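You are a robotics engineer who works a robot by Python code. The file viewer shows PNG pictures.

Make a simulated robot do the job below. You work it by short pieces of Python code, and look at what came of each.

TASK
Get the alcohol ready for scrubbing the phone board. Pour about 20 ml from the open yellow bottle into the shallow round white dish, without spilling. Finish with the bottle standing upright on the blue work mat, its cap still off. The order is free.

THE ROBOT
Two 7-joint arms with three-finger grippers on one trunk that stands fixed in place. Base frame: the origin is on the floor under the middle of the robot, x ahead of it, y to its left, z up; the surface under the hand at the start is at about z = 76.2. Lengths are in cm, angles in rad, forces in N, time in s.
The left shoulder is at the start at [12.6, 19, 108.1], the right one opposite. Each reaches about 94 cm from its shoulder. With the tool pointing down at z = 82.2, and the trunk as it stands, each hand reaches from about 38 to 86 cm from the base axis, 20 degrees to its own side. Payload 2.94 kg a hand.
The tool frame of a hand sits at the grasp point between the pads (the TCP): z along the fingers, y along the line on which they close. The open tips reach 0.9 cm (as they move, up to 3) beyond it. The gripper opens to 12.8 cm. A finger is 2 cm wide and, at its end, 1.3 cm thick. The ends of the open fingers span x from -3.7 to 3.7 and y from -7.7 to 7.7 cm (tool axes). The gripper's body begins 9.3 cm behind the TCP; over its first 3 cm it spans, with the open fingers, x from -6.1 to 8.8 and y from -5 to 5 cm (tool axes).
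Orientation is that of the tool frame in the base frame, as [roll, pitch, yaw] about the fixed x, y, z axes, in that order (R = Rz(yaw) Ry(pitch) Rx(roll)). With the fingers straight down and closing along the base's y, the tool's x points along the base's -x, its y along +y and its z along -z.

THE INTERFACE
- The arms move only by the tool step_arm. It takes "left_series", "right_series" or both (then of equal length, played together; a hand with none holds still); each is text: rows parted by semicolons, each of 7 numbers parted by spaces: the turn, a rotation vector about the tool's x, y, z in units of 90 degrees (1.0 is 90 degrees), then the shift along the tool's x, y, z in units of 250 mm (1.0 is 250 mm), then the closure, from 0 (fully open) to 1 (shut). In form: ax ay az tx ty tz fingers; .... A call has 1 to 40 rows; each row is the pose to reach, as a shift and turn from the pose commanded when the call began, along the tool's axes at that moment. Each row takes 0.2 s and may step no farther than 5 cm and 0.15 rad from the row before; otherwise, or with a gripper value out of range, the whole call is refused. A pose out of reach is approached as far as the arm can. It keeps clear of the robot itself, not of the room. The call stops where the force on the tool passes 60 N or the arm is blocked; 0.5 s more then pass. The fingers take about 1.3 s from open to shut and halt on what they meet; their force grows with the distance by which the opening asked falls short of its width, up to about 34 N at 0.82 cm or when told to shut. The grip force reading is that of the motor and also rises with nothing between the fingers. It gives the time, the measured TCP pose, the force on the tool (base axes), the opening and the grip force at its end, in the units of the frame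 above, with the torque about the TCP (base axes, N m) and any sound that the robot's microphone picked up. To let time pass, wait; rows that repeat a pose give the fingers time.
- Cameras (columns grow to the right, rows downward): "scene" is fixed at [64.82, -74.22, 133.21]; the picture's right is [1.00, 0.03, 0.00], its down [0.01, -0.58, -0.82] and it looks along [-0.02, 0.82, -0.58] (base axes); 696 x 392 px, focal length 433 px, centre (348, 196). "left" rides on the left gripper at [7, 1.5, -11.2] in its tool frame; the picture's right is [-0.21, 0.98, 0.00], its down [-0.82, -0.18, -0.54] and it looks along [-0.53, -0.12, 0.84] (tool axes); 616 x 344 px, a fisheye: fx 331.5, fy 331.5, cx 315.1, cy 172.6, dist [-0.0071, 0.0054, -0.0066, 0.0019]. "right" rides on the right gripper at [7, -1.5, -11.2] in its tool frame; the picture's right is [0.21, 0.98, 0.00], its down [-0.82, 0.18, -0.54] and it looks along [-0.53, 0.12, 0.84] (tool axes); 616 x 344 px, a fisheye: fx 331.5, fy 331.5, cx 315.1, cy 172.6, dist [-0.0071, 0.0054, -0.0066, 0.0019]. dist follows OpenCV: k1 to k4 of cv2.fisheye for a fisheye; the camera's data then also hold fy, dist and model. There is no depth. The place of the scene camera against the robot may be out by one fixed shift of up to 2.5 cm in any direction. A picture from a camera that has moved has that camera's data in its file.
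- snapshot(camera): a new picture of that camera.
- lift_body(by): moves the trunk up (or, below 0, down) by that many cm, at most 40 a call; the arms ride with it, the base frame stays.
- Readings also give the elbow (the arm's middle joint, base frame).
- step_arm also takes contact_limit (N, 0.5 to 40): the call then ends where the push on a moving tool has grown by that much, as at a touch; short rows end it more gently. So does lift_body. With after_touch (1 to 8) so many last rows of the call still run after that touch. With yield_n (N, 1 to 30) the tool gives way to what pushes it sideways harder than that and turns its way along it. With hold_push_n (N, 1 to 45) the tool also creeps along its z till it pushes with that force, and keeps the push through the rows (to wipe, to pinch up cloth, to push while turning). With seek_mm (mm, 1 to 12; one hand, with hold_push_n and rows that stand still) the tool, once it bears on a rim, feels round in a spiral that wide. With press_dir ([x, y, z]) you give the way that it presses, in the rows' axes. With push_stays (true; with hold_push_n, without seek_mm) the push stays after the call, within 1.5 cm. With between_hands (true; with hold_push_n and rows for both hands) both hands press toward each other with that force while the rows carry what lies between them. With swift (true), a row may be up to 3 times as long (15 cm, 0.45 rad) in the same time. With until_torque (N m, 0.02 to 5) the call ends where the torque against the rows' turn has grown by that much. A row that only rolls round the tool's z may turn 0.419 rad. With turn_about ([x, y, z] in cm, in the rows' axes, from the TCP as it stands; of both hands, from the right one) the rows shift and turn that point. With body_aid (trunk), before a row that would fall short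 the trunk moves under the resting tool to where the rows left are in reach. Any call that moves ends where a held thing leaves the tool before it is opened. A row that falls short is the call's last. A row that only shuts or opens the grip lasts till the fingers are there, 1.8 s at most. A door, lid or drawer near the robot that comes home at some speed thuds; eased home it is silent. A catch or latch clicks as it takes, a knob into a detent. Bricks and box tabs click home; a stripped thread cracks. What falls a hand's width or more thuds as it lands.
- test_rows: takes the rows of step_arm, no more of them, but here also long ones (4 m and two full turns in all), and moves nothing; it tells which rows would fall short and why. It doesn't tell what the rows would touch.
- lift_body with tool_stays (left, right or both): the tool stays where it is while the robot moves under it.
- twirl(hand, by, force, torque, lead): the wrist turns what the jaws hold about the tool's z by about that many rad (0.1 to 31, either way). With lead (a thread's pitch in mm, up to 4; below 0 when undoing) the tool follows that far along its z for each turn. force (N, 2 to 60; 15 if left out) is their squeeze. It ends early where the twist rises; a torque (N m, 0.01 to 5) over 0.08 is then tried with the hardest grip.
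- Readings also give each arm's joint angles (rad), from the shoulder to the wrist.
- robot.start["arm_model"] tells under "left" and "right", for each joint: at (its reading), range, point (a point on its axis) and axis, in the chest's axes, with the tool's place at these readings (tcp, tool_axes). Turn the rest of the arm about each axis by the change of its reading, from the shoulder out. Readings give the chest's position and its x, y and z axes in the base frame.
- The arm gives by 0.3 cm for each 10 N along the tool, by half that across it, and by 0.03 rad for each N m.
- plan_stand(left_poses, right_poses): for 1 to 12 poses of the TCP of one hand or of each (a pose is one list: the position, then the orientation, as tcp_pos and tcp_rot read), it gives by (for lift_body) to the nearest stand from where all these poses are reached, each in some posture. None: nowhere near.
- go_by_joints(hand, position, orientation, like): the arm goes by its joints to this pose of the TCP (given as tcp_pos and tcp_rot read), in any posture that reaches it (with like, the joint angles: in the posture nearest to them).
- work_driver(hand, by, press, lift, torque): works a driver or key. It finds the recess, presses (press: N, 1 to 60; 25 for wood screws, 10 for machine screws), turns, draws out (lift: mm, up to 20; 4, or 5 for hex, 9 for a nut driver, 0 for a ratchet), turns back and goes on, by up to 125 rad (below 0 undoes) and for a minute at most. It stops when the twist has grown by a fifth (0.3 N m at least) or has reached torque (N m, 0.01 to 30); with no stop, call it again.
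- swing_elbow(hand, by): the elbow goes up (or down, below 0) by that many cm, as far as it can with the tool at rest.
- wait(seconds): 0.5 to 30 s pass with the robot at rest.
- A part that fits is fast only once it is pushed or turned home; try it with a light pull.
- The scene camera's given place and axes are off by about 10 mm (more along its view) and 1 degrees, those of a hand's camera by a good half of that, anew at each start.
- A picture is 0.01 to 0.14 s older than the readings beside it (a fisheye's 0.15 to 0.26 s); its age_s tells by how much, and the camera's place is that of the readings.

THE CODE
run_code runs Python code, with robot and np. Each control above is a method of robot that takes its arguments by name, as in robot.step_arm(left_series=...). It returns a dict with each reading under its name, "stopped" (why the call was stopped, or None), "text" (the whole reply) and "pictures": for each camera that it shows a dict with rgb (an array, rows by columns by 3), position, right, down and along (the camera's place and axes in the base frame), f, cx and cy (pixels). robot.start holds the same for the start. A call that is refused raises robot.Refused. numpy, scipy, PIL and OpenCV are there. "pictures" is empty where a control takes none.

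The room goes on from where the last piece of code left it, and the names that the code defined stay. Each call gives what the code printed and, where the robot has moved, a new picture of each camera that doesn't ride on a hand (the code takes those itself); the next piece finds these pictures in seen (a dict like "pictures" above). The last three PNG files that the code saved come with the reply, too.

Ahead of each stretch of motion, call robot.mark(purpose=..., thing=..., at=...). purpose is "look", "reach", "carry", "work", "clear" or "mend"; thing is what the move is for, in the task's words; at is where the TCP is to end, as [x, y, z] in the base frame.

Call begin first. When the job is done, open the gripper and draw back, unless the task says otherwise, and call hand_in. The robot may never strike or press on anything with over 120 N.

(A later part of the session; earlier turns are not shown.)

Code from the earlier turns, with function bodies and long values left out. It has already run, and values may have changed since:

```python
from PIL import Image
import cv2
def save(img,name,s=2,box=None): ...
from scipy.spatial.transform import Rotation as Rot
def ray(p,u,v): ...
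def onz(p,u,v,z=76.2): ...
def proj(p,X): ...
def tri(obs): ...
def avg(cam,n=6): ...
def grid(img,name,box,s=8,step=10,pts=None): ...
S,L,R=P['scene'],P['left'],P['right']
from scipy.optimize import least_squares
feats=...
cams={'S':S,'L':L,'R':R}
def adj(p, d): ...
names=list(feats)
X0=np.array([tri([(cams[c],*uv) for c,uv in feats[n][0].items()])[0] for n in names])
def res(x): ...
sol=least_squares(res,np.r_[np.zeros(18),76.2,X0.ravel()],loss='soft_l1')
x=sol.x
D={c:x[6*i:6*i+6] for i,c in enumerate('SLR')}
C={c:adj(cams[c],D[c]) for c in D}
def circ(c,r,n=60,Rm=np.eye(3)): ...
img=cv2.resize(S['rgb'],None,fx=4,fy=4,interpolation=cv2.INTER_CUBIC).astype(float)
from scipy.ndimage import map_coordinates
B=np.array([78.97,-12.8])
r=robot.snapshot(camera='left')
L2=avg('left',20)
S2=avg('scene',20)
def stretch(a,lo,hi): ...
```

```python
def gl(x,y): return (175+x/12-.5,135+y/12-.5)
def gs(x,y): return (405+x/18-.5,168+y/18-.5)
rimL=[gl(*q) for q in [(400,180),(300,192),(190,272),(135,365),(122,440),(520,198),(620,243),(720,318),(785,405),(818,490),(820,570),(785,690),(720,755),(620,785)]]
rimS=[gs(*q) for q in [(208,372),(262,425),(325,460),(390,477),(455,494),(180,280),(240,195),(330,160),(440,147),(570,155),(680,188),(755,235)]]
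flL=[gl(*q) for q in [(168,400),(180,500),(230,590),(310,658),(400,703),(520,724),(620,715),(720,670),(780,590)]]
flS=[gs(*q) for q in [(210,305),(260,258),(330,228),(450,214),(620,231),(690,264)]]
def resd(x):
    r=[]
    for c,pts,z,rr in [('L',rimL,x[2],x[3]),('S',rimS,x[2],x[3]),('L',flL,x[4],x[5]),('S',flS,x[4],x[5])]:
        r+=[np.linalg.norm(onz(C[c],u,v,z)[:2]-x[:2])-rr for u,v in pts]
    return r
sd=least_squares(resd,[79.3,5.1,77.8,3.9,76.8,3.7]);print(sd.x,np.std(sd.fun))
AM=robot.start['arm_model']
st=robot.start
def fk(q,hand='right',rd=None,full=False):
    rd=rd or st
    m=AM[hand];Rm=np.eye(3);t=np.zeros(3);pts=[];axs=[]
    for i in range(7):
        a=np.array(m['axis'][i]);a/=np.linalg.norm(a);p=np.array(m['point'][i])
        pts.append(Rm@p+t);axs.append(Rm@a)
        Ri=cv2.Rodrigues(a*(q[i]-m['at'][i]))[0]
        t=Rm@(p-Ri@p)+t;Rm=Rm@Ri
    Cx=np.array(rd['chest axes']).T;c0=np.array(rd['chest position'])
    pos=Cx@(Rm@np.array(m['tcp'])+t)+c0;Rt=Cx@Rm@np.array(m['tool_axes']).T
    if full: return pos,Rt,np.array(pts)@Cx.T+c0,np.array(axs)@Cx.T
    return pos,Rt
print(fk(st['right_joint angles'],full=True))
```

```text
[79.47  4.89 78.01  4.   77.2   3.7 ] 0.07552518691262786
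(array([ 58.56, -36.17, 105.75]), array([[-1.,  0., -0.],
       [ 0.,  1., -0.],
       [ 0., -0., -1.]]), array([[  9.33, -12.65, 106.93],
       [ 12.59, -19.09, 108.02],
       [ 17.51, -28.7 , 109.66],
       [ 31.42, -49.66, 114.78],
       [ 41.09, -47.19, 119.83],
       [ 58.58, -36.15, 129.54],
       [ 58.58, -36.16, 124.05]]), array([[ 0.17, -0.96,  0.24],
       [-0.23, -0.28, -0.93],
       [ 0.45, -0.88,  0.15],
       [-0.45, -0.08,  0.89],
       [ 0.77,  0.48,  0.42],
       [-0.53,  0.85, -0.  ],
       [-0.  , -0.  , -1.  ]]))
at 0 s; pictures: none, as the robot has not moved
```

```python
ZT=76.25;HB=13.65
DISH=np.array([79.4,4.95]);ZR=77.95
prof=np.array([(0,1.5),(0.4,1.8),(1.2,1.87),(2,1.9),(3,1.87),(4,1.82),(5.25,1.72),(6.25,1.88),(7,2.05),(8,2.1),(9,2.13),(10.25,2.17),(11,1.98),(11.75,1.55),(12.3,1.1),(13.65,1.07)])
def Rz(a): return Rot.from_euler('z',a,degrees=True).as_matrix()
def Rgrasp(psi,al):
    a=np.radians(al)
    z=np.array([np.cos(a),0,-np.sin(a)]);x=np.array([np.sin(a),0,np.cos(a)])
    return Rz(psi)@np.c_[x,np.cross(z,x),z]
def Rtilt(delta,th):
    d=Rz(delta)[:,0];return Rot.from_rotvec(np.cross([0,0,1],d)*np.radians(th)).as_matrix()
lim=np.array(AM['right']['range'])
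def ik(pos,Rt,q0,rd=None):
    q=np.array(q0,float)
    for it in range(60):
        p,Rm,pts,axs=fk(q,'right',rd,True)
        e=np.r_[(pos-p)/30,Rot.from_matrix(Rt@Rm.T).as_rotvec()]
        if np.linalg.norm(e)<1e-4:break
        J=np.r_[np.cross(axs,p-pts).T/30,axs.T]
        q=q+J.T@np.linalg.solve(J@J.T+1e-3*np.eye(6),e)
        q=np.clip(q,lim[:,0],lim[:,1])
    return q,np.linalg.norm(e)
def camat(pos,Rt):
    R0=Rot.from_euler('xyz',st['right_tcp_rot']).as_matrix();p0=np.array(st['right_tcp_pos'])
    q=dict(R)
    for k in ['right','down','along']: q[k]=Rt@R0.T@R[k]
    q['position']=pos+Rt@R0.T@(R['position']-p0);return q
body=np.array([[x,y,z] for x in(-6.1,8.8) for y in(-5,5) for z in(-9.3,-16)])
tips=np.array([[x,y,z] for x,y in[(-3.7,3.6),(3.7,3.6),(-1.2,-3.6),(1.2,-3.6)] for z in(3,-2)]+[[0,-5.5,-6]])
def pourpose(al,h,z0,delta,phi,th,lip):
    Rg=Rgrasp(delta-phi,al);d=Rz(delta)[:,0]
    lt=np.array([0,0,z0])+Rg.T@(np.array([0,0,HB-h])+d*0.95)
    Rt=Rtilt(delta,th)@Rg
    return np.array(lip)-Rt@lt,Rt
def interp(p0,R0,p1,R1,n):
    rv=Rot.from_matrix(R1@R0.T).as_rotvec()
    return [(p0+(p1-p0)*s,Rot.from_rotvec(rv*s).as_matrix()@R0) for s in np.linspace(0,1,n+1)[1:]]
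tiles=[]
for al,psi,delta,phi in [(20,25,75,50),(20,25,85,60),(20,30,95,65),(25,25,85,60),(15,25,85,60),(20,35,95,55)]:
    h=7.8;z0=0.6
    Rg=Rgrasp(psi,al);pg=np.r_[B,ZT+h]-Rg[:,2]*z0
    q=st['right_joint angles'];p0,R0=fk(q)
    for p_,R_ in interp(p0,R0,pg,Rg,20): q,e=ik(p_,R_,q)
    print((al,psi,delta,phi),'grasp',q,round(e,4),'low',(pg+body@Rg.T)[:,2].min().round(1),'elbow',fk(q,full=True)[2][3])
    pp,Rp=pourpose(al,h,z0,delta,phi,85,np.r_[DISH-Rz(delta)[:2,0]*0.8,80.4])
    for p_,R_ in interp(pg,Rg,pp,Rp,20): q,e=ik(p_,R_,q)
    print('   pour',pp,q,round(e,4),'low',(pp+body@Rp.T)[:,2].min().round(1),(pp+tips@Rp.T)[:,2].min().round(1),'elbow',fk(q,full=True)[2][3])
    cm=camat(pp,Rp);im=np.full((344,616,3),200,np.uint8)
    cv2.fillPoly(im,[proj(cm,circ(np.r_[DISH,ZR],4)).astype(np.int32)],(255,255,255))
    cv2.polylines(im,[proj(cm,circ(np.r_[DISH,77.1],3.7)).astype(np.int32)],True,(0,100,100))
    T=Rtilt(delta,85);c=pp+Rp[:,2]*z0
    for hh in np.arange(0,HB,0.1):
        cv2.fillPoly(im,[proj(cm,circ(c+T[:,2]*(hh-h),np.interp(hh,*prof.T),40,T)).astype(np.int32)],(230,180,0))
    tiles.append(im)
Image.fromarray(np.vstack([np.hstack(tiles[i:i+2]) for i in (0,2,4)])).save('sim.png')
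```

```text
(20, 25, 75, 50) grasp [ 1.19  1.07 -0.62  1.79 -2.71  0.56  0.76] 0.0 low 81.7 elbow [ 32.98 -44.88  91.3 ]
   pour [77.29 -1.25 81.22] [ 1.91  0.53 -1.29  1.33 -2.63  1.74  0.08] 0.0 low 82.1 76.4 elbow [ 48.15 -20.53  99.79]
(20, 25, 85, 60) grasp [ 1.19  1.07 -0.62  1.79 -2.71  0.56  0.76] 0.0 low 81.7 elbow [ 32.98 -44.88  91.3 ]
   pour [78.34 -1.51 81.14] [ 1.84  0.6  -1.32  1.47 -2.86  1.64  0.08] 0.0001 low 80.7 76.4 elbow [ 47.39 -23.76  97.93]
(20, 30, 95, 65) grasp [ 1.22  1.12 -0.66  1.75 -2.54  0.44  0.61] 0.0 low 81.7 elbow [ 33.07 -45.7   92.84]
   pour [79.46 -1.6  81.09] [ 1.95  0.7  -1.56  1.56 -2.86  1.45  0.22] 0.0001 low 80.0 76.5 elbow [ 47.91 -26.23 102.02]
(25, 25, 85, 60) grasp [ 1.3   1.14 -0.74  1.79 -2.61  0.61  0.79] 0.0 low 82.7 elbow [ 34.55 -45.45  94.81]
   pour [78.37 -1.47 81.13] [ 1.9   0.56 -1.39  1.39 -2.79  1.69  0.13] 0.0 low 80.2 76.4 elbow [ 48.   -21.42  99.33]
(15, 25, 85, 60) grasp [ 2.08  1.26 -1.97  1.8  -0.56 -0.62 -0.78] 0.0 low 80.7 elbow [ 40.09 -42.97 110.9 ]
   pour [78.33 -1.56 81.14] [ 2.61  0.32 -2.57  1.53  1.   -0.97 -2.25] 0.0001 low 81.1 76.5 elbow [ 45.82  -9.06 120.68]
(20, 35, 95, 55) grasp [ 2.11  1.3  -1.97  1.71 -0.86 -0.34 -0.53] 0.0001 low 81.7 elbow [ 39.27 -43.75 111.97]
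   pour [79.51 -1.6  81.18] [ 2.62  0.37 -2.57  1.51  1.   -0.85 -2.43] 0.0001 low 81.4 76.4 elbow [ 46.01 -10.7  121.38]
at 0 s; pictures: sim.png
```

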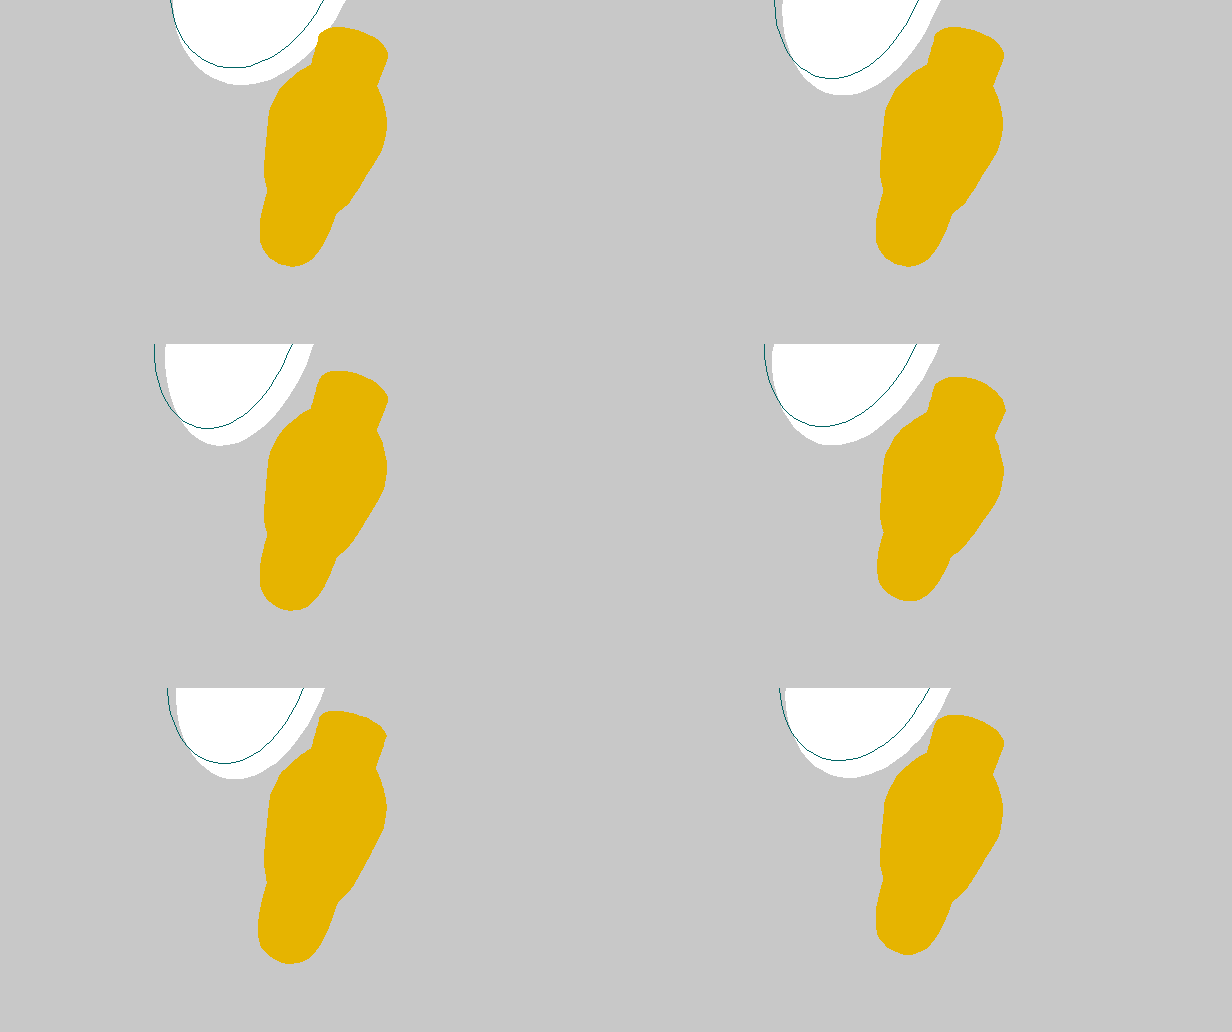

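```python
TC=camat(np.zeros(3),np.eye(3))
def onplane(p,u,v,ax,val):
    d=ray(p,u,v);return p['position']+d*(val-p['position'][ax])/d[ax]
grid(stretch(R['rgb'],10,170),'r.png',(0,100,200,344),4,20)
grid(stretch(R['rgb'],10,170),'r2.png',(400,100,616,344),4,20)
for uv in [(165,125),(165,168),(137,203),(131,157)]: print('thumb pad',onplane(TC,*uv,1,-6.4))
for uv in [(488,128),(470,167),(497,208),(527,165)]: print('finger pad',onplane(TC,*uv,1,6.4))
for uv in [(96,157),(80,163),(29,226),(14,232)]: print('knuckle',onplane(TC,*uv,0,1.3))
```

```text
thumb pad [ 0.73 -6.4   0.19]
thumb pad [-1.31 -6.4   0.09]
thumb pad [-1.   -6.4  -2.81]
thumb pad [ 1.01 -6.4  -2.86]
finger pad [ 3.62  6.4  -0.12]
finger pad [ 1.73  6.4  -0.15]
finger pad [ 1.71  6.4  -2.95]
finger pad [ 3.75  6.4  -3.21]
knuckle [ 1.3  -7.3  -3.65]
knuckle [ 1.3  -7.64 -4.13]
knuckle [ 1.3  -7.48 -7.06]
knuckle [ 1.3  -7.78 -7.41]
at 0 s; pictures: r.png, r2.png
```

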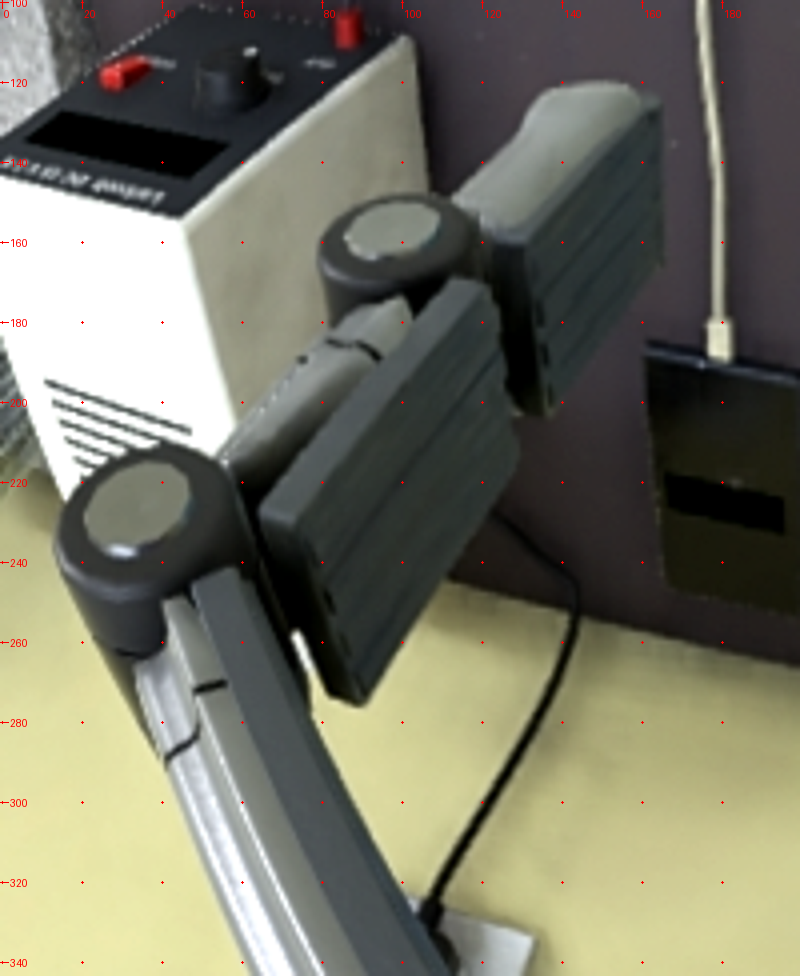

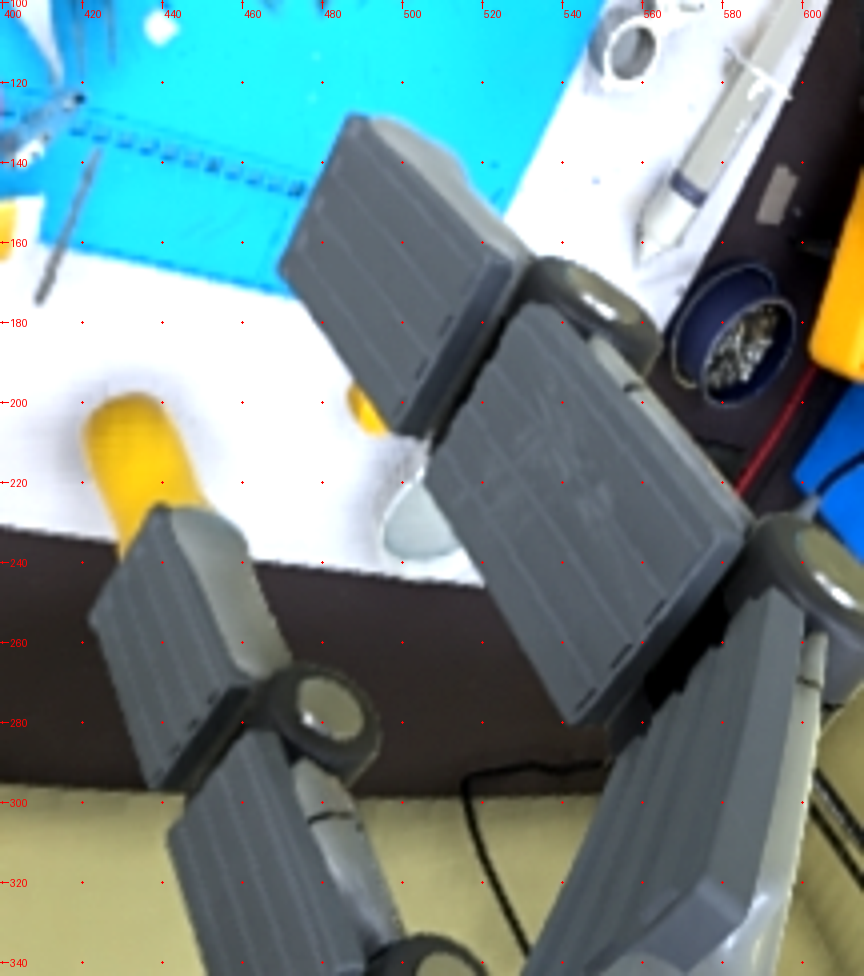

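```python
cmd_p=np.array(st['right_tcp_pos']);cmd_R=Rot.from_euler('xyz',st['right_tcp_rot']).as_matrix()
def rows(poses,p0=None,R0=None):
    p0=cmd_p if p0 is None else p0;R0=cmd_R if R0 is None else R0
    out=[]
    for p,Rm,g in poses:
        rv=Rot.from_matrix(R0.T@Rm).as_rotvec()/(np.pi/2);t=R0.T@(p-p0)/25
        out.append(' '.join('%.5f'%v for v in [*rv,*t,g]))
    return '; '.join(out)
def steps(poses):
    ps=[(cmd_p,cmd_R,0)]+list(poses)
    return max(np.linalg.norm(a[0]-b[0]) for a,b in zip(ps,ps[1:])),max(Rot.from_matrix(a[1].T@b[1]).magnitude() for a,b in zip(ps,ps[1:]))
def ease(s): s=np.clip(s,0,1);return s*s*(3-2*s)
al,h,z0=20,7.8,0.5
def approach(psi,n=30):
    Rg=Rgrasp(psi,al);pg=np.r_[B,ZT+h]-Rg[:,2]*z0
    pre=pg-Rg[:,2]*8+[0,0,1.0]
    roll0=Rot.from_matrix(Rgrasp(psi,90).T@cmd_R).as_rotvec()
    out=[]
    for s in np.linspace(0,1,n+1)[1:]:
        e=ease(s);p=cmd_p+(pre-cmd_p)*np.array([e,e,e**1.3])
        out.append((p,Rgrasp(psi,90+(al-90)*e)@Rot.from_rotvec(roll0*(1-e)).as_matrix(),0))
    return out,pg,Rg
print([onz(C['L'],*uv,76.55) for uv in [(64,23),(71,55),(49,62),(34,38)]])
for psi in [15,25,40]:
    ap,pg,Rg=approach(psi)
    path=ap[1::2]+[(pg,Rg,0),(pg+[0,0,3],Rg,0)]
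    delta,phi=110,55
    lip=np.r_[DISH-Rz(delta)[:2,0]*0.8,81.3]
    pp,Rp=pourpose(al,h,z0,delta,phi,55,lip+[0,0,6])
    path+=[(a,b,0) for a,b in interp(pg+[0,0,3],Rg,pp,Rp,6)]
    for th,dz in [(65,3),(75,1),(85,0),(95,0),(75,1),(55,6)]: path.append((*pourpose(al,h,z0,delta,phi,th,lip+[0,0,dz]),0))
    Re=Rgrasp(35,al);pe=np.array([63.5,-7.5,ZT+h+0.3])
    path+=[(a,b,0) for a,b in interp(pp,Rp,pe+[0,0,3],Re,6)]+[(pe,Re,0),(pe-Re[:,2]*8+[0,0,2],Re,0)]
    print(psi,steps(ap),robot.test_rows(right_series=rows(path))['text'])
    q=st['right_joint angles']
    for i,(p_,R_,g) in enumerate(path):
        q,e=ik(p_,R_,q)
        if i in(7,14,15,19,22,25,28,31,35,36): print('  ',i,q,round(e,3),fk(q,full=True)[2][3])
```

```text
[array([53.09, -8.93, 76.55]), array([57.59, -9.67, 76.55]), array([ 56.83, -14.25,  76.55]), array([ 52.42, -15.53,  76.55])]
15 (np.float64(1.557532176402732), 0.15612291365702494) every row is in reach
   7 [ 1.63  1.67 -0.79  2.08 -1.79  1.12 -0.6 ] 0.0 [ 27.61 -52.07 112.63]
   14 [ 0.98  1.   -0.35  2.12 -2.86  0.95  0.83] 0.019 [ 28.42 -45.19  86.86]
   15 [ 1.07  0.78 -0.34  1.83 -2.86  0.84  0.62] 0.031 [ 31.46 -38.66  82.76]
   19 [ 1.37  0.91 -0.64  1.76 -2.63  0.91  0.19] 0.0 [ 38.29 -39.14  91.06]
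   22 [ 1.66  0.87 -0.92  1.59 -2.44  1.   -0.3 ] 0.0 [ 43.8  -34.57  96.87]
   25 [ 1.73  0.77 -1.14  1.57 -2.8   1.24 -0.36] 0.0 [ 45.48 -30.62  96.98]
   28 [ 1.68  0.89 -0.97  1.59 -2.43  0.98 -0.27] 0.0 [ 43.99 -34.82  97.84]
   31 [ 1.36  1.05 -0.72  1.96 -2.49  0.87  0.2 ] 0.0 [ 36.67 -42.88  93.74]
   35 [ 0.87  1.04 -0.42  2.22 -2.72  0.69  0.64] 0.0 [ 25.29 -46.97  86.79]
   36 [ 0.67  1.25 -0.21  2.43 -2.65  0.68  0.74] 0.0 [ 20.16 -52.21  92.55]
25 (np.float64(1.5247163058963071), 0.14814711673960024) every row is in reach
   7 [ 1.6   1.71 -0.78  2.02 -1.62  1.01 -0.82] 0.0 [ 26.27 -52.56 113.21]
   14 [ 1.07  1.29 -0.55  2.05 -2.74  0.59  0.94] 0.0 [ 28.4  -50.25  96.18]
   15 [ 1.23  1.11 -0.68  1.79 -2.75  0.54  0.84] 0.0 [ 33.44 -45.28  92.64]
   19 [ 1.62  1.12 -1.05  1.73 -2.5   0.67  0.38] 0.0 [ 39.93 -42.13 100.28]
   22 [ 1.89  0.97 -1.3   1.6  -2.37  0.83 -0.07] 0.0 [ 45.07 -35.4  104.31]
   25 [ 1.95  0.83 -1.48  1.58 -2.68  1.15 -0.13] 0.0 [ 47.12 -30.3  103.92]
   28 [ 1.89  0.97 -1.3   1.6  -2.37  0.83 -0.07] 0.0 [ 45.07 -35.4  104.27]
   31 [ 1.59  1.19 -1.06  1.97 -2.55  0.74  0.47] 0.0 [ 38.28 -44.18 100.99]
   35 [ 0.98  1.18 -0.59  2.22 -2.86  0.63  0.9 ] 0.0 [ 27.23 -48.88  91.52]
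   36 [ 0.76  1.42 -0.37  2.44 -2.84  0.61  1.04] 0.0 [ 21.89 -53.67  98.51]
40 (np.float64(1.4956028679461986), 0.1363516313437811) every row is in reach
   7 [ 1.56  1.71 -0.77  1.87 -1.34  0.98 -1.19] 0.0 [ 26.12 -52.66 112.96]
   14 [ 1.25  1.47 -0.82  1.86 -1.83  0.16  0.11] 0.0 [ 28.89 -51.57 102.95]
   15 [ 1.36  1.23 -0.87  1.65 -1.88  0.22  0.05] 0.0 [ 34.3  -46.78  97.55]
   19 [ 1.58  1.12 -0.95  1.67 -2.2   0.61  0.  ] 0.0 [ 39.43 -42.42  99.38]
   22 [ 1.78  0.94 -1.13  1.59 -2.39  0.91 -0.17] 0.0 [ 44.58 -35.34 101.11]
   25 [ 1.85  0.81 -1.33  1.58 -2.73  1.19 -0.23] 0.0 [ 46.49 -30.7  100.9 ]
   28 [ 1.78  0.94 -1.13  1.59 -2.39  0.91 -0.17] 0.0 [ 44.58 -35.34 101.11]
   31 [ 1.47  1.14 -0.89  1.97 -2.52  0.8   0.34] 0.0 [ 37.55 -43.83  97.62]
   35 [ 0.96  1.16 -0.57  2.22 -2.84  0.64  0.86] 0.0 [ 26.96 -48.68  90.87]
   36 [ 0.74  1.4  -0.35  2.44 -2.81  0.62  1.  ] 0.0 [ 21.65 -53.55  97.72]
at 0 s; pictures: scene
```

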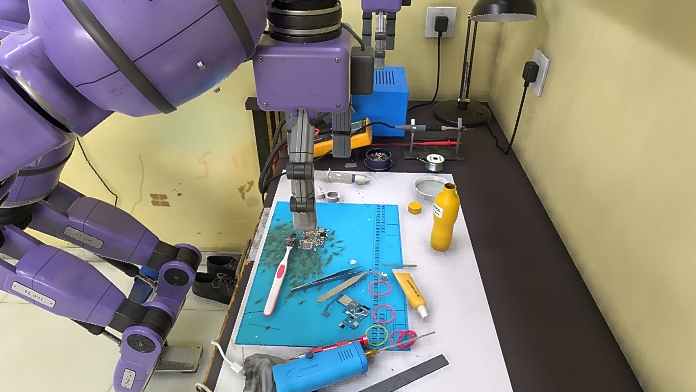

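```python
al=22;psi=33
def go(poses,**kw):
    global cmd_p,cmd_R,last
    s=steps(poses);assert s[0]<5 and s[1]<0.15,s
    r=robot.step_arm(right_series=rows(poses),**kw);last=r
    if r['stopped']: cmd_p=np.array(r['right_tcp_pos']);cmd_R=Rot.from_euler('xyz',r['right_tcp_rot']).as_matrix()
    else: cmd_p,cmd_R=poses[-1][0].copy(),poses[-1][1].copy()
    show(r);return r
def pose(r): return np.array(r['right_tcp_pos']),Rot.from_euler('xyz',r['right_tcp_rot']).as_matrix()
def show(r):
    print('\n'.join(l for l in r['text'].split('\n') if not l.startswith('left_') ))
    p,Rm=pose(r);print('stopped',r['stopped'],'err',p-cmd_p,np.degrees(Rot.from_matrix(Rm@cmd_R.T).as_rotvec()))
ap,pg,Rg=approach(psi,30)
print(steps(ap),robot.test_rows(right_series=rows(ap))['text'])
robot.mark(purpose='reach',thing='open yellow bottle',at=[float(v) for v in pg])
r=go(ap)
R1=avg('right',8);L1=avg('left',4)
save(R1['rgb'],'r.png');save(L1['rgb'],'l.png')
```

```text
(np.float64(1.500125530808177), 0.1410888326930156) every row is in reach
t: 6.3
right_tcp_pos: [72.3, -17.1, 88.24]
right_tcp_rot: [3.135, -1.188, 0.589]
right_ft_force: [0.2, 0.0, -0.5]
right_ft_torque: [-0.01, -0.03, 0.0]
right_gripper_width: 12.81
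right_grasp_force: 0.0
right_joint angles: [1.134, 1.396, -0.628, 1.957, -2.368, 0.387, 0.627]
right_elbow: [28.4, -51.09, 99.8]
right joints allow a turn about the tool's z of: [4.189, -4.189]
trunk travel left (down, up): [-28.1, 26.6]
chest position: [7.69, -0.1, 108.12]
chest axes: [[0.8146, 0.0001, -0.58], [0.0, 1.0, 0.0001], [0.58, -0.0001, 0.8146]]
stopped None err [-0.06 -0.01  0.01] [-0.08 -0.13  0.4 ]
at 6 s; pictures: scene, r.png, l.png
```

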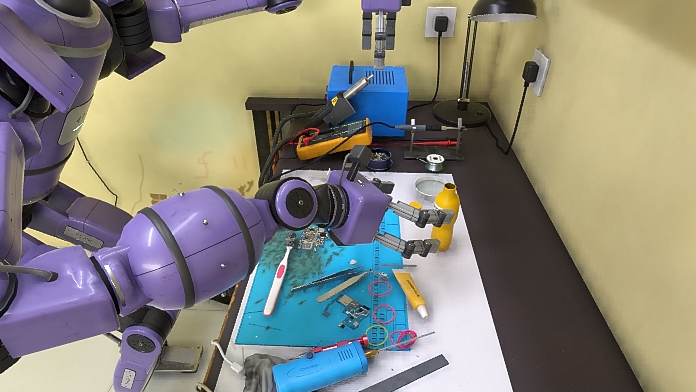

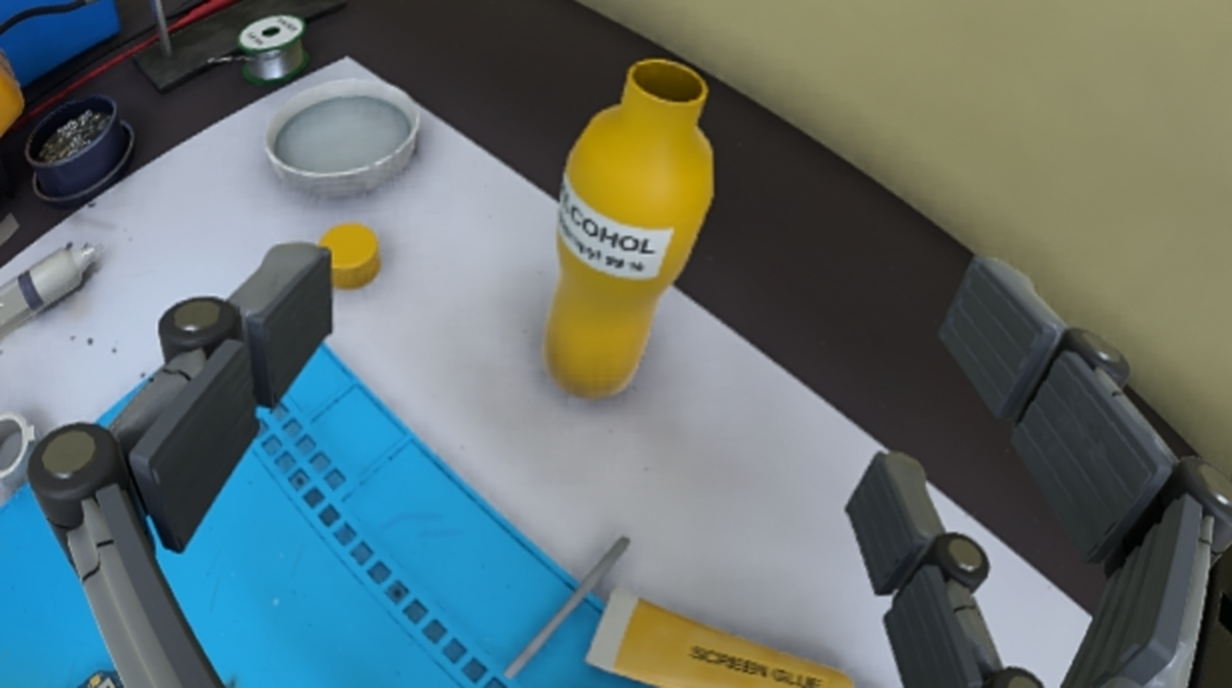

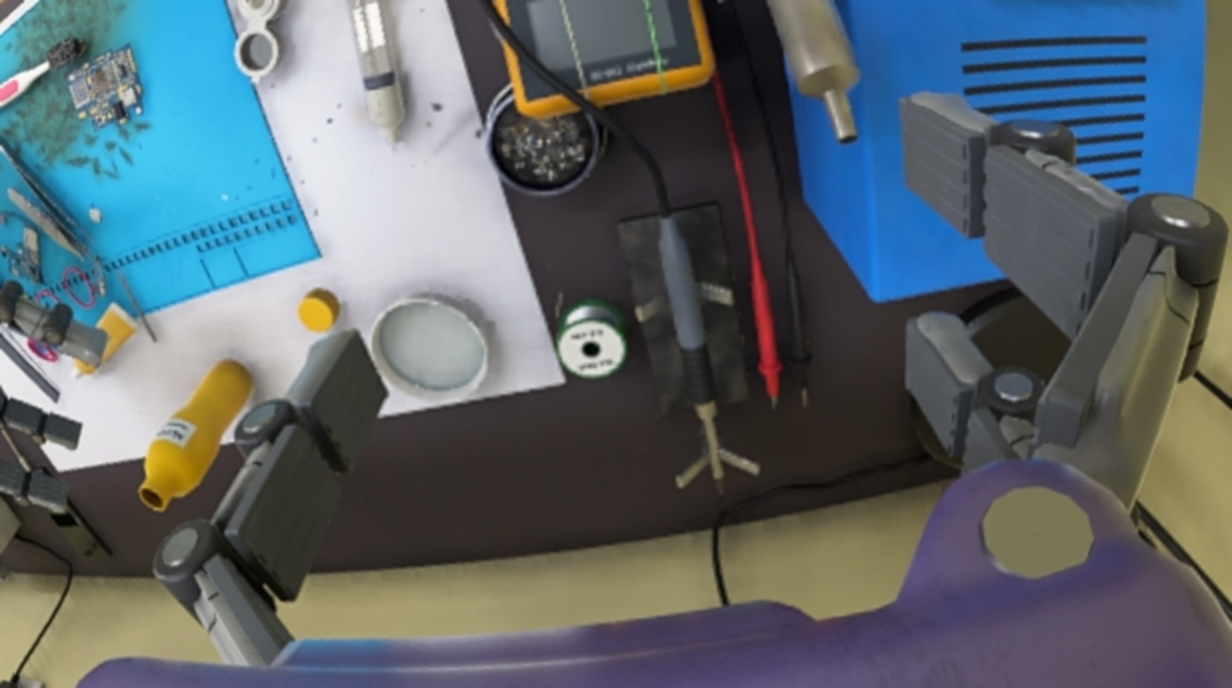

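```python
R1c=adj(R1,D['R'])
XF=dict(zip(names,x[19:].reshape(-1,3)))
for n in ['pin','pin2','papF','dot','syr','mouth','cap','dish','loupe']: print(n,proj(R1c,XF[n])[0],proj(R1,XF[n])[0])
grid(stretch(R1['rgb'],60,220),'a.png',(120,20,225,150),9)
grid(R1['rgb'],'b.png',(255,20,375,210),6)
grid(R1['rgb'],'c.png',(0,100,340,344),4,20)
```

```text
pin [318.63 269.15] [316.27 263.82]
pin2 [258.34 338.85] [256.73 332.39]
papF [174.81  30.2 ] [174.34  28.47]
dot [112.78 227.85] [113.13 223.18]
syr [ 47.85 125.17] [ 48.58 122.18]
mouth [338.36  39.17] [335.67  37.21]
cap [174.98 123.41] [174.72 120.34]
dish [169.93  64.34] [169.65  62.17]
loupe [  1.95 222.58] [  3.   218.41]
at 6 s; pictures: a.png, b.png, c.png
```

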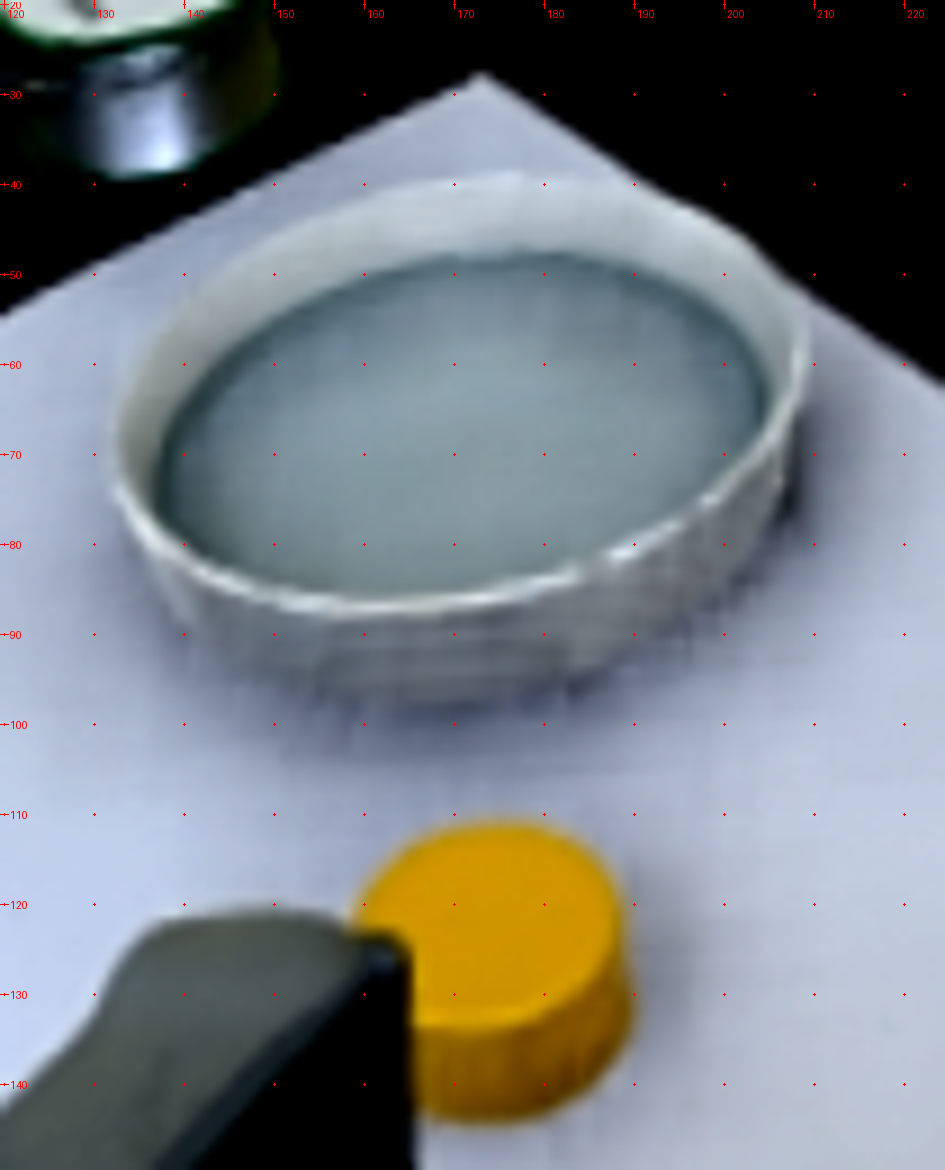

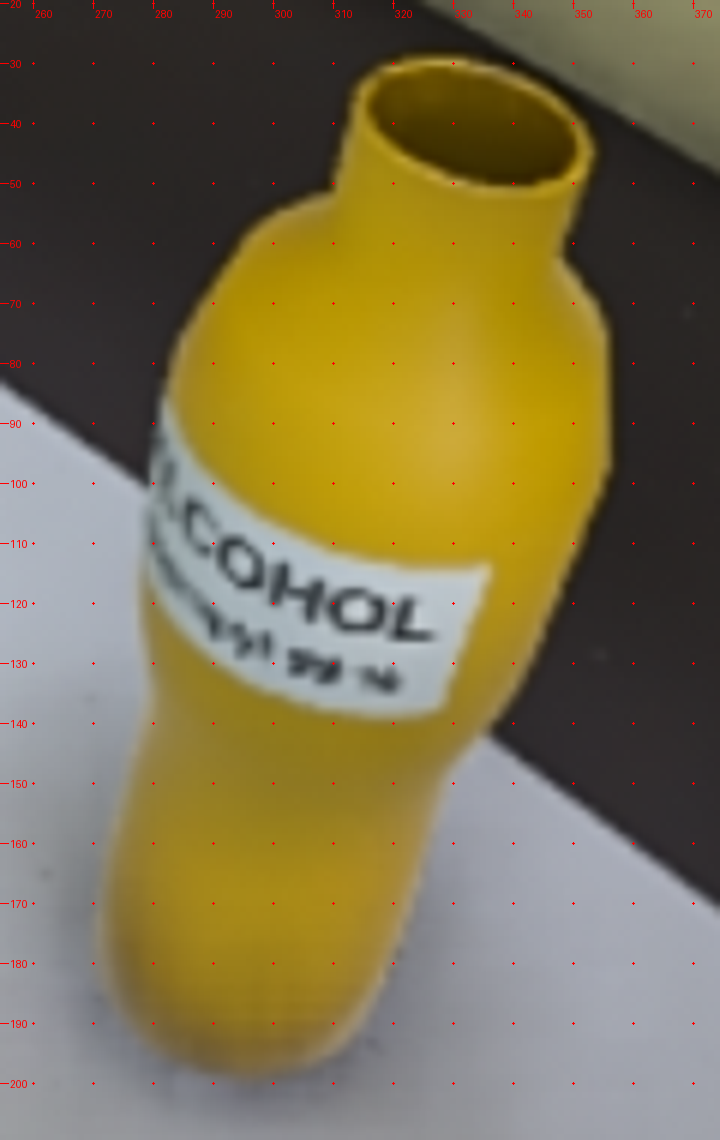

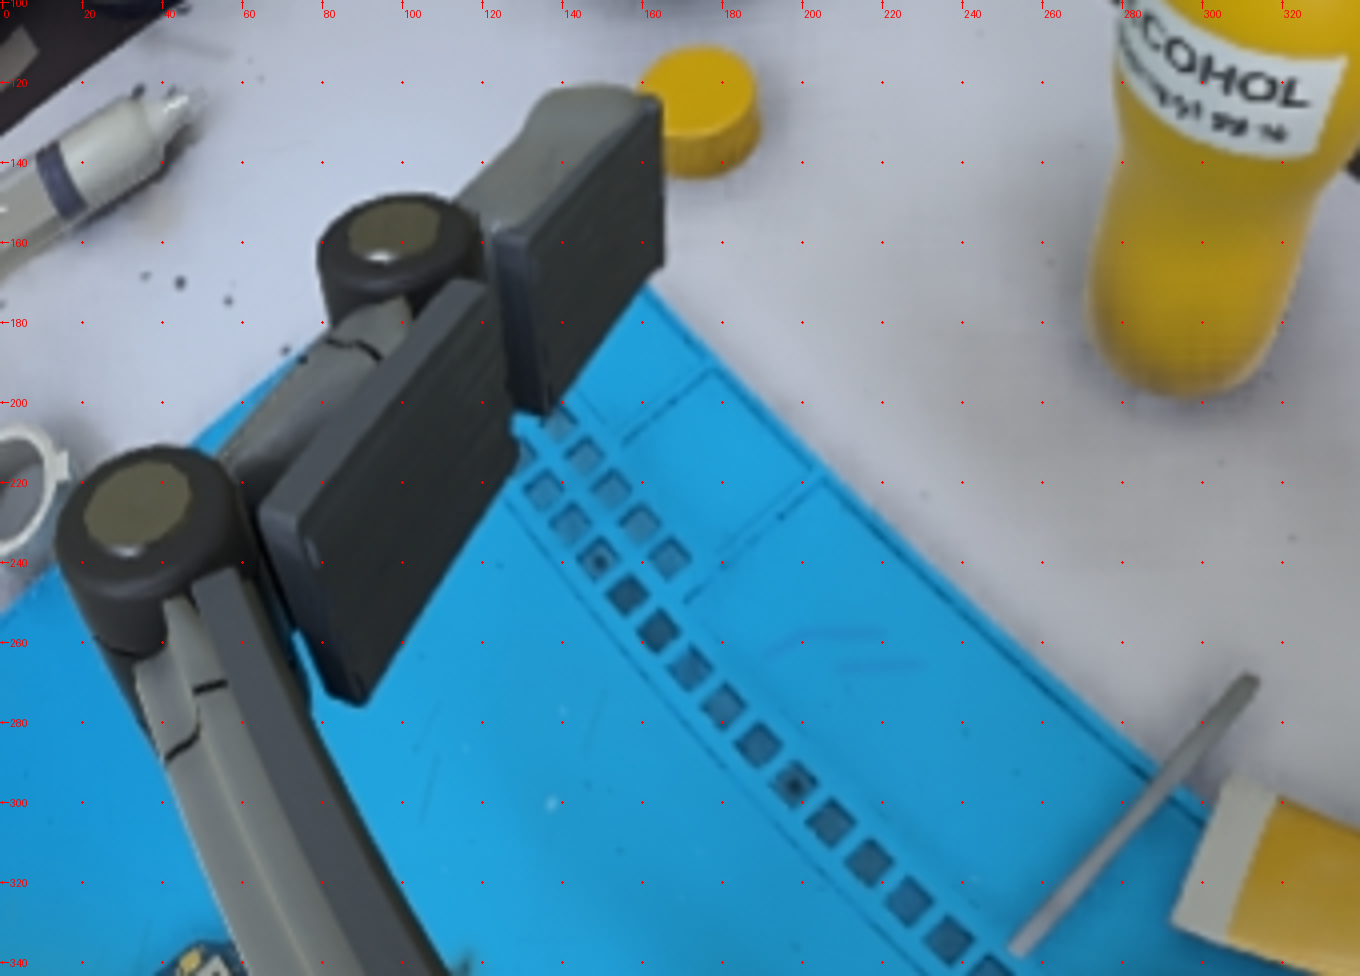

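```python
for n,uv in {'pin':(312.5,268.7),'pin2':(253,337),'papF':(173,27.7),'mouth':(333.4,40),'cap':(173.7,122.2),'syr':(50.5,124)}.items(): feats[n][0]['R1']=uv
feats['sp1']=({'L':(164.5,60),'R':(548.7,144.7),'R1':(44.5,170.2),'S':(359,193)},0.05)
feats['sp2']=({'L':(157,69.5),'R':(541,147.5),'R1':(56.5,174.5),'S':(362.3,196.8)},0.05)
feats['ln1']=({'L':(123.5,138),'R1':(177.5,191)},0.3)
feats['ln2']=({'L':(107,143.5),'R1':(205.5,218.5)},0.3)
feats.pop('dish',None)
cams['R1']=R1
names=list(feats)
X0=np.array([tri([(cams[c],*uv) for c,uv in feats[n][0].items()])[0] for n in names])
padobs=[((165,125),(1,-6.4),0),((165.5,166.5),(-1,-6.4),0),((137,203),(-1,-6.4),1),((131,158),(1,-6.4),1),((486,128.5),(3.7,6.4),0),((469,167),(1.7,6.4),0),((497,208),(1.7,6.4),1),((524,163),(3.7,6.4),1),((438,225.5),(-1.7,6.4),0),((422,254),(-3.7,6.4),0),((437.5,297),(-3.7,6.4),1),((458,270),(-1.7,6.4),1)]
def res(x):
    D={c:x[6*i:6*i+6] for i,c in enumerate('SLR')}
    zt=x[18];zp=x[19:21];X=x[21:].reshape(-1,3);r=[]
    C={c:adj(cams[c],D[c[0]]) for c in cams}
    for n,Xi in zip(names,X):
        for c,uv in feats[n][0].items(): r+=list((proj(C[c],Xi)[0]-uv)/0.7)
        if feats[n][1] is not None: r.append((Xi[2]-zt-feats[n][1])/0.15)
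    T=adj(TC,D['R'])
    for uv,xy,k in padobs: r+=list((proj(T,np.r_[xy,zp[k]])[0]-uv)/2.5)
    r+=list(D['S'][:3]/0.012)+list(D['S'][3:]/1.5)
    for c in 'LR': r+=list(D[c][:3]/0.007)+list(D[c][3:]/0.4)
    r.append((zt-76.25)/0.15)
    return np.array(r)
sol=least_squares(res,np.r_[np.zeros(18),76.2,0,-3,X0.ravel()],loss='soft_l1')
x=sol.x;print(sol.cost,len(sol.fun),len(x),x[18:21])
D={c:x[6*i:6*i+6] for i,c in enumerate('SLR')}
for c in D: print(c,np.degrees(D[c][:3]),D[c][3:])
C={c:adj(cams[c],D[c[0]]) for c in cams}
XF=dict(zip(names,x[21:].reshape(-1,3)))
for n in ['mouth','cap','papF','matFR','pin']: print(n,XF[n],[proj(C[c],XF[n])[0]-uv for c,uv in feats[n][0].items()])
def ga(x,y): return (120+x/9-.5,20+y/9-.5)
rimR=[ga(*q) for q in [(115,450),(125,500),(160,545),(220,580),(310,603),(390,607),(470,598),(560,575),(620,553),(710,500),(772,430),(800,360),(750,245),(660,195),(520,175),(400,185),(280,228),(180,305)]]
flR=[ga(*q) for q in [(153,500),(165,440),(220,355),(300,297),(400,260),(520,249),(620,262),(700,300),(750,350),(767,400)]]
def resd(x):
    r=[]
    for c,pts,z,rr in [('L',rimL,x[2],x[3]),('S',rimS,x[2],x[3]),('R1',rimR,x[2],x[3]),('L',flL,x[4],x[5]),('S',flS,x[4],x[5]),('R1',flR,x[4],x[5])]:
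        r+=[np.linalg.norm(onz(C[c],u,v,z)[:2]-x[:2])-rr for u,v in pts]
    return r
sd=least_squares(resd,[79.3,5.1,77.8,3.9,76.8,3.7]);print('dish',sd.x,np.std(sd.fun))
# bottle silhouette
def gb(x,y): return (255+x/6-.5,20+y/6-.5)
sil=[gb(*q) for q in [(352,95),(343,145),(334,190),(290,202),(250,232),(210,288),(178,345),(160,410),(147,490),(141,580),(143,640),(152,695),(140,750),(120,820),(103,890),(102,950),(125,1020),(170,1062),(250,1080),(320,1065),(365,1025),(400,955),(422,880),(440,810),(455,770),(490,728),(530,665),(570,570),(611,465),(612,400),(608,330),(590,290),(558,255),(578,200),(594,152)]]
hs=np.array([0,0.3,0.8,1.5,2.5,3.5,4.5,5.3,6,6.7,7.5,9,10.2,11,11.7,12.1,12.35,13.0])
def resb(x):
    top=XF['mouth'][2]-ZT
    H=np.linspace(0,top,140);rr=np.interp(H,hs,x[2:]);r=[]
    o=C['R1']['position']
    for d in silr:
        P_=o+np.outer((ZT+H-o[2])/d[2],d)
        r.append((np.linalg.norm(P_[:,:2]-x[:2],axis=1)-rr).min()/0.03)
    return np.r_[r,(x[2:]-np.interp(hs,*prof.T))/0.15,(x[:2]-XF['mouth'][:2])/0.1]
silr=[ray(C['R1'],*uv) for uv in sil]
sb=least_squares(resb,np.r_[B,np.interp(hs,*prof.T)]);print(sb.x[:2],np.c_[hs,sb.x[2:]].T,sb.cost)
```

```text
21.674832055485865 193 90 [76.16  0.36 -2.49]
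S [-0.1  -0.76 -0.78] [-0.75  1.98  0.41]
L [-0.18  0.41  0.22] [ 0.32  0.13 -0.63]
R [ 0.24 -0.28 -0.05] [ 0.05 -0.21  0.28]
mouth [ 78.88 -12.65  89.84] [array([-0. ,  0.3]), array([ 0.02, -0.37]), array([ 0.06, -0.19])]
cap [74.95 -1.81 77.66] [array([0.23, 0.12]), array([0.04, 0.46]), array([-0.31,  0.18])]
papF [84.89 13.1  76.29] [array([-0.3 , -0.24]), array([0.28, 0.38]), array([0.09, 1.33])]
matFR [71.51 -0.17 76.42] [array([ 0.01, -0.17]), array([-0.07,  0.02])]
pin [ 73.93 -18.55  76.56] [array([-0.54, -0.15]), array([ 0.27, -0.51]), array([ 0.51, -0.41]), array([ 0.94, -0.21])]
dish [79.45  5.2  78.09  4.05 77.31  3.66] 0.11915789503412795
[ 78.76 -12.72] [[ 0.    0.3   0.8   1.5   2.5   3.5   4.5   5.3   6.    6.7   7.5   9.   10.2  11.   11.7  12.1  12.35 13.  ]
 [ 1.5   1.85  1.95  2.    1.93  1.9   1.81  1.78  1.84  2.03  2.15  2.22  2.23  2.02  1.76  1.22  1.03  1.08]] 7.674839405958937
at 6 s; pictures: none, as the robot has not moved
```

```python
B=np.array([78.83,-12.68]);HB=13.6
pg=np.r_[B,ZT+h]-Rg[:,2]*z0
p0=cmd_p.copy()
path=[(p0+(pg-p0)*ease(s),Rg,0.42*s) for s in np.linspace(0,1,10)[1:]]
r=go(path)
R2=avg('right',4);save(R2['rgb'],'r.png')
print(proj(adj(R2,D['R']),np.r_[B,ZT+HB]))
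```

```text
t: 8.6
right_tcp_pos: [78.36, -12.87, 84.24]
right_tcp_rot: [3.142, -1.189, 0.576]
right_ft_force: [0.4, -0.4, 0.3]
right_ft_torque: [-0.03, 0.02, 0.01]
right_gripper_width: 7.42
right_grasp_force: 0.2
right_joint angles: [1.297, 1.18, -0.764, 1.726, -2.393, 0.393, 0.543]
right_elbow: [34.03, -46.19, 95.76]
right joints allow a turn about the tool's z of: [4.189, -1.571]
trunk travel left (down, up): [-28.1, 26.6]
chest position: [7.7, -0.09, 108.06]
chest axes: [[0.8144, 0.0, -0.5803], [0.0, 1.0, 0.0], [0.5803, 0.0, 0.8144]]
stopped None err [-0.08  0.06  0.  ] [ 0.08 -0.1   0.02]
[[353.2   57.07]]
at 9 s; pictures: scene, r.png
```

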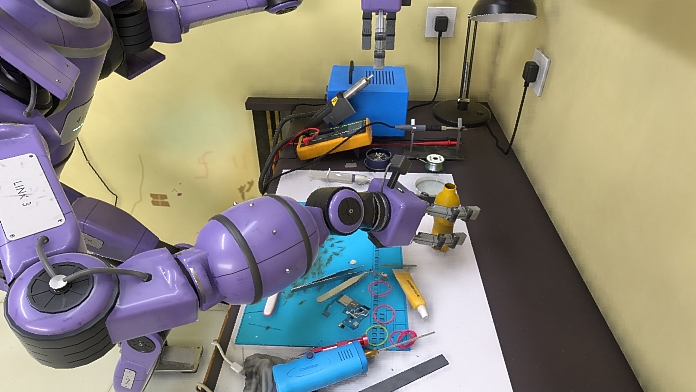

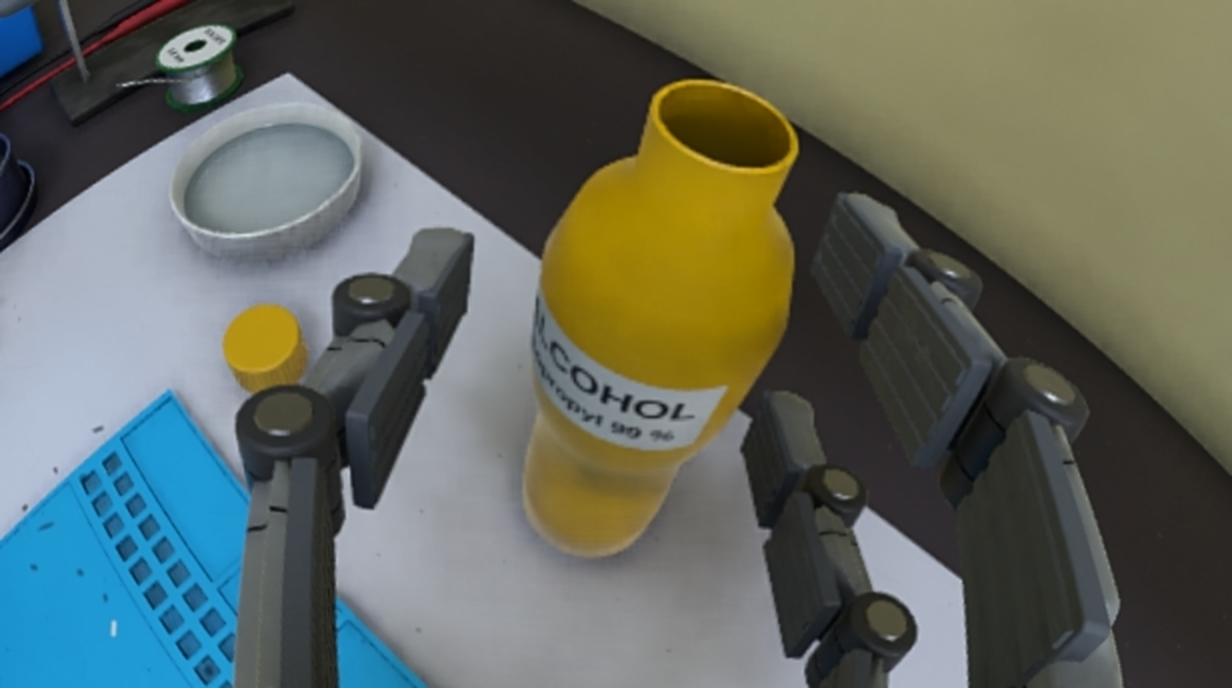

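```python
p0=cmd_p.copy();p1=p0+Rg[:,1]*0.2
path=[(p0+(p1-p0)*min(1,(i+1)/2),Rg,g) for i,g in enumerate([0.5,0.57,0.62,0.66,0.69,0.725,0.725])]
r=go(path)
R3=avg('right',4);save(R3['rgb'],'r.png');r_grasp=r
save(robot.snapshot(camera='scene')['pictures']['scene']['rgb'],'s.png',6,(370,160,510,280))
```

```text
t: 10.4
right_tcp_pos: [78.43, -13.01, 84.2]
right_tcp_rot: [-3.14, -1.189, 0.574]
right_ft_force: [0.0, 0.3, -1.0]
right_mean force: [-0.13, -0.09, -0.1]
right_ft_torque: [0.02, -0.02, 0.04]
right_gripper_width: 4.19
right_grasp_force: 19.9
right_joint angles: [1.295, 1.183, -0.764, 1.724, -2.388, 0.387, 0.539]
right_elbow: [33.72, -46.4, 95.68]
right joints allow a turn about the tool's z of: [4.189, -1.571]
trunk travel left (down, up): [-28.1, 26.6]
chest position: [7.71, -0.09, 108.07]
chest axes: [[0.8144, 0.0, -0.5804], [0.0, 1.0, 0.0], [0.5804, 0.0, 0.8144]]
stopped None err [-0.12  0.09 -0.04] [ 0.1  -0.09 -0.03]
at 10 s; pictures: scene, r.png, s.png
```

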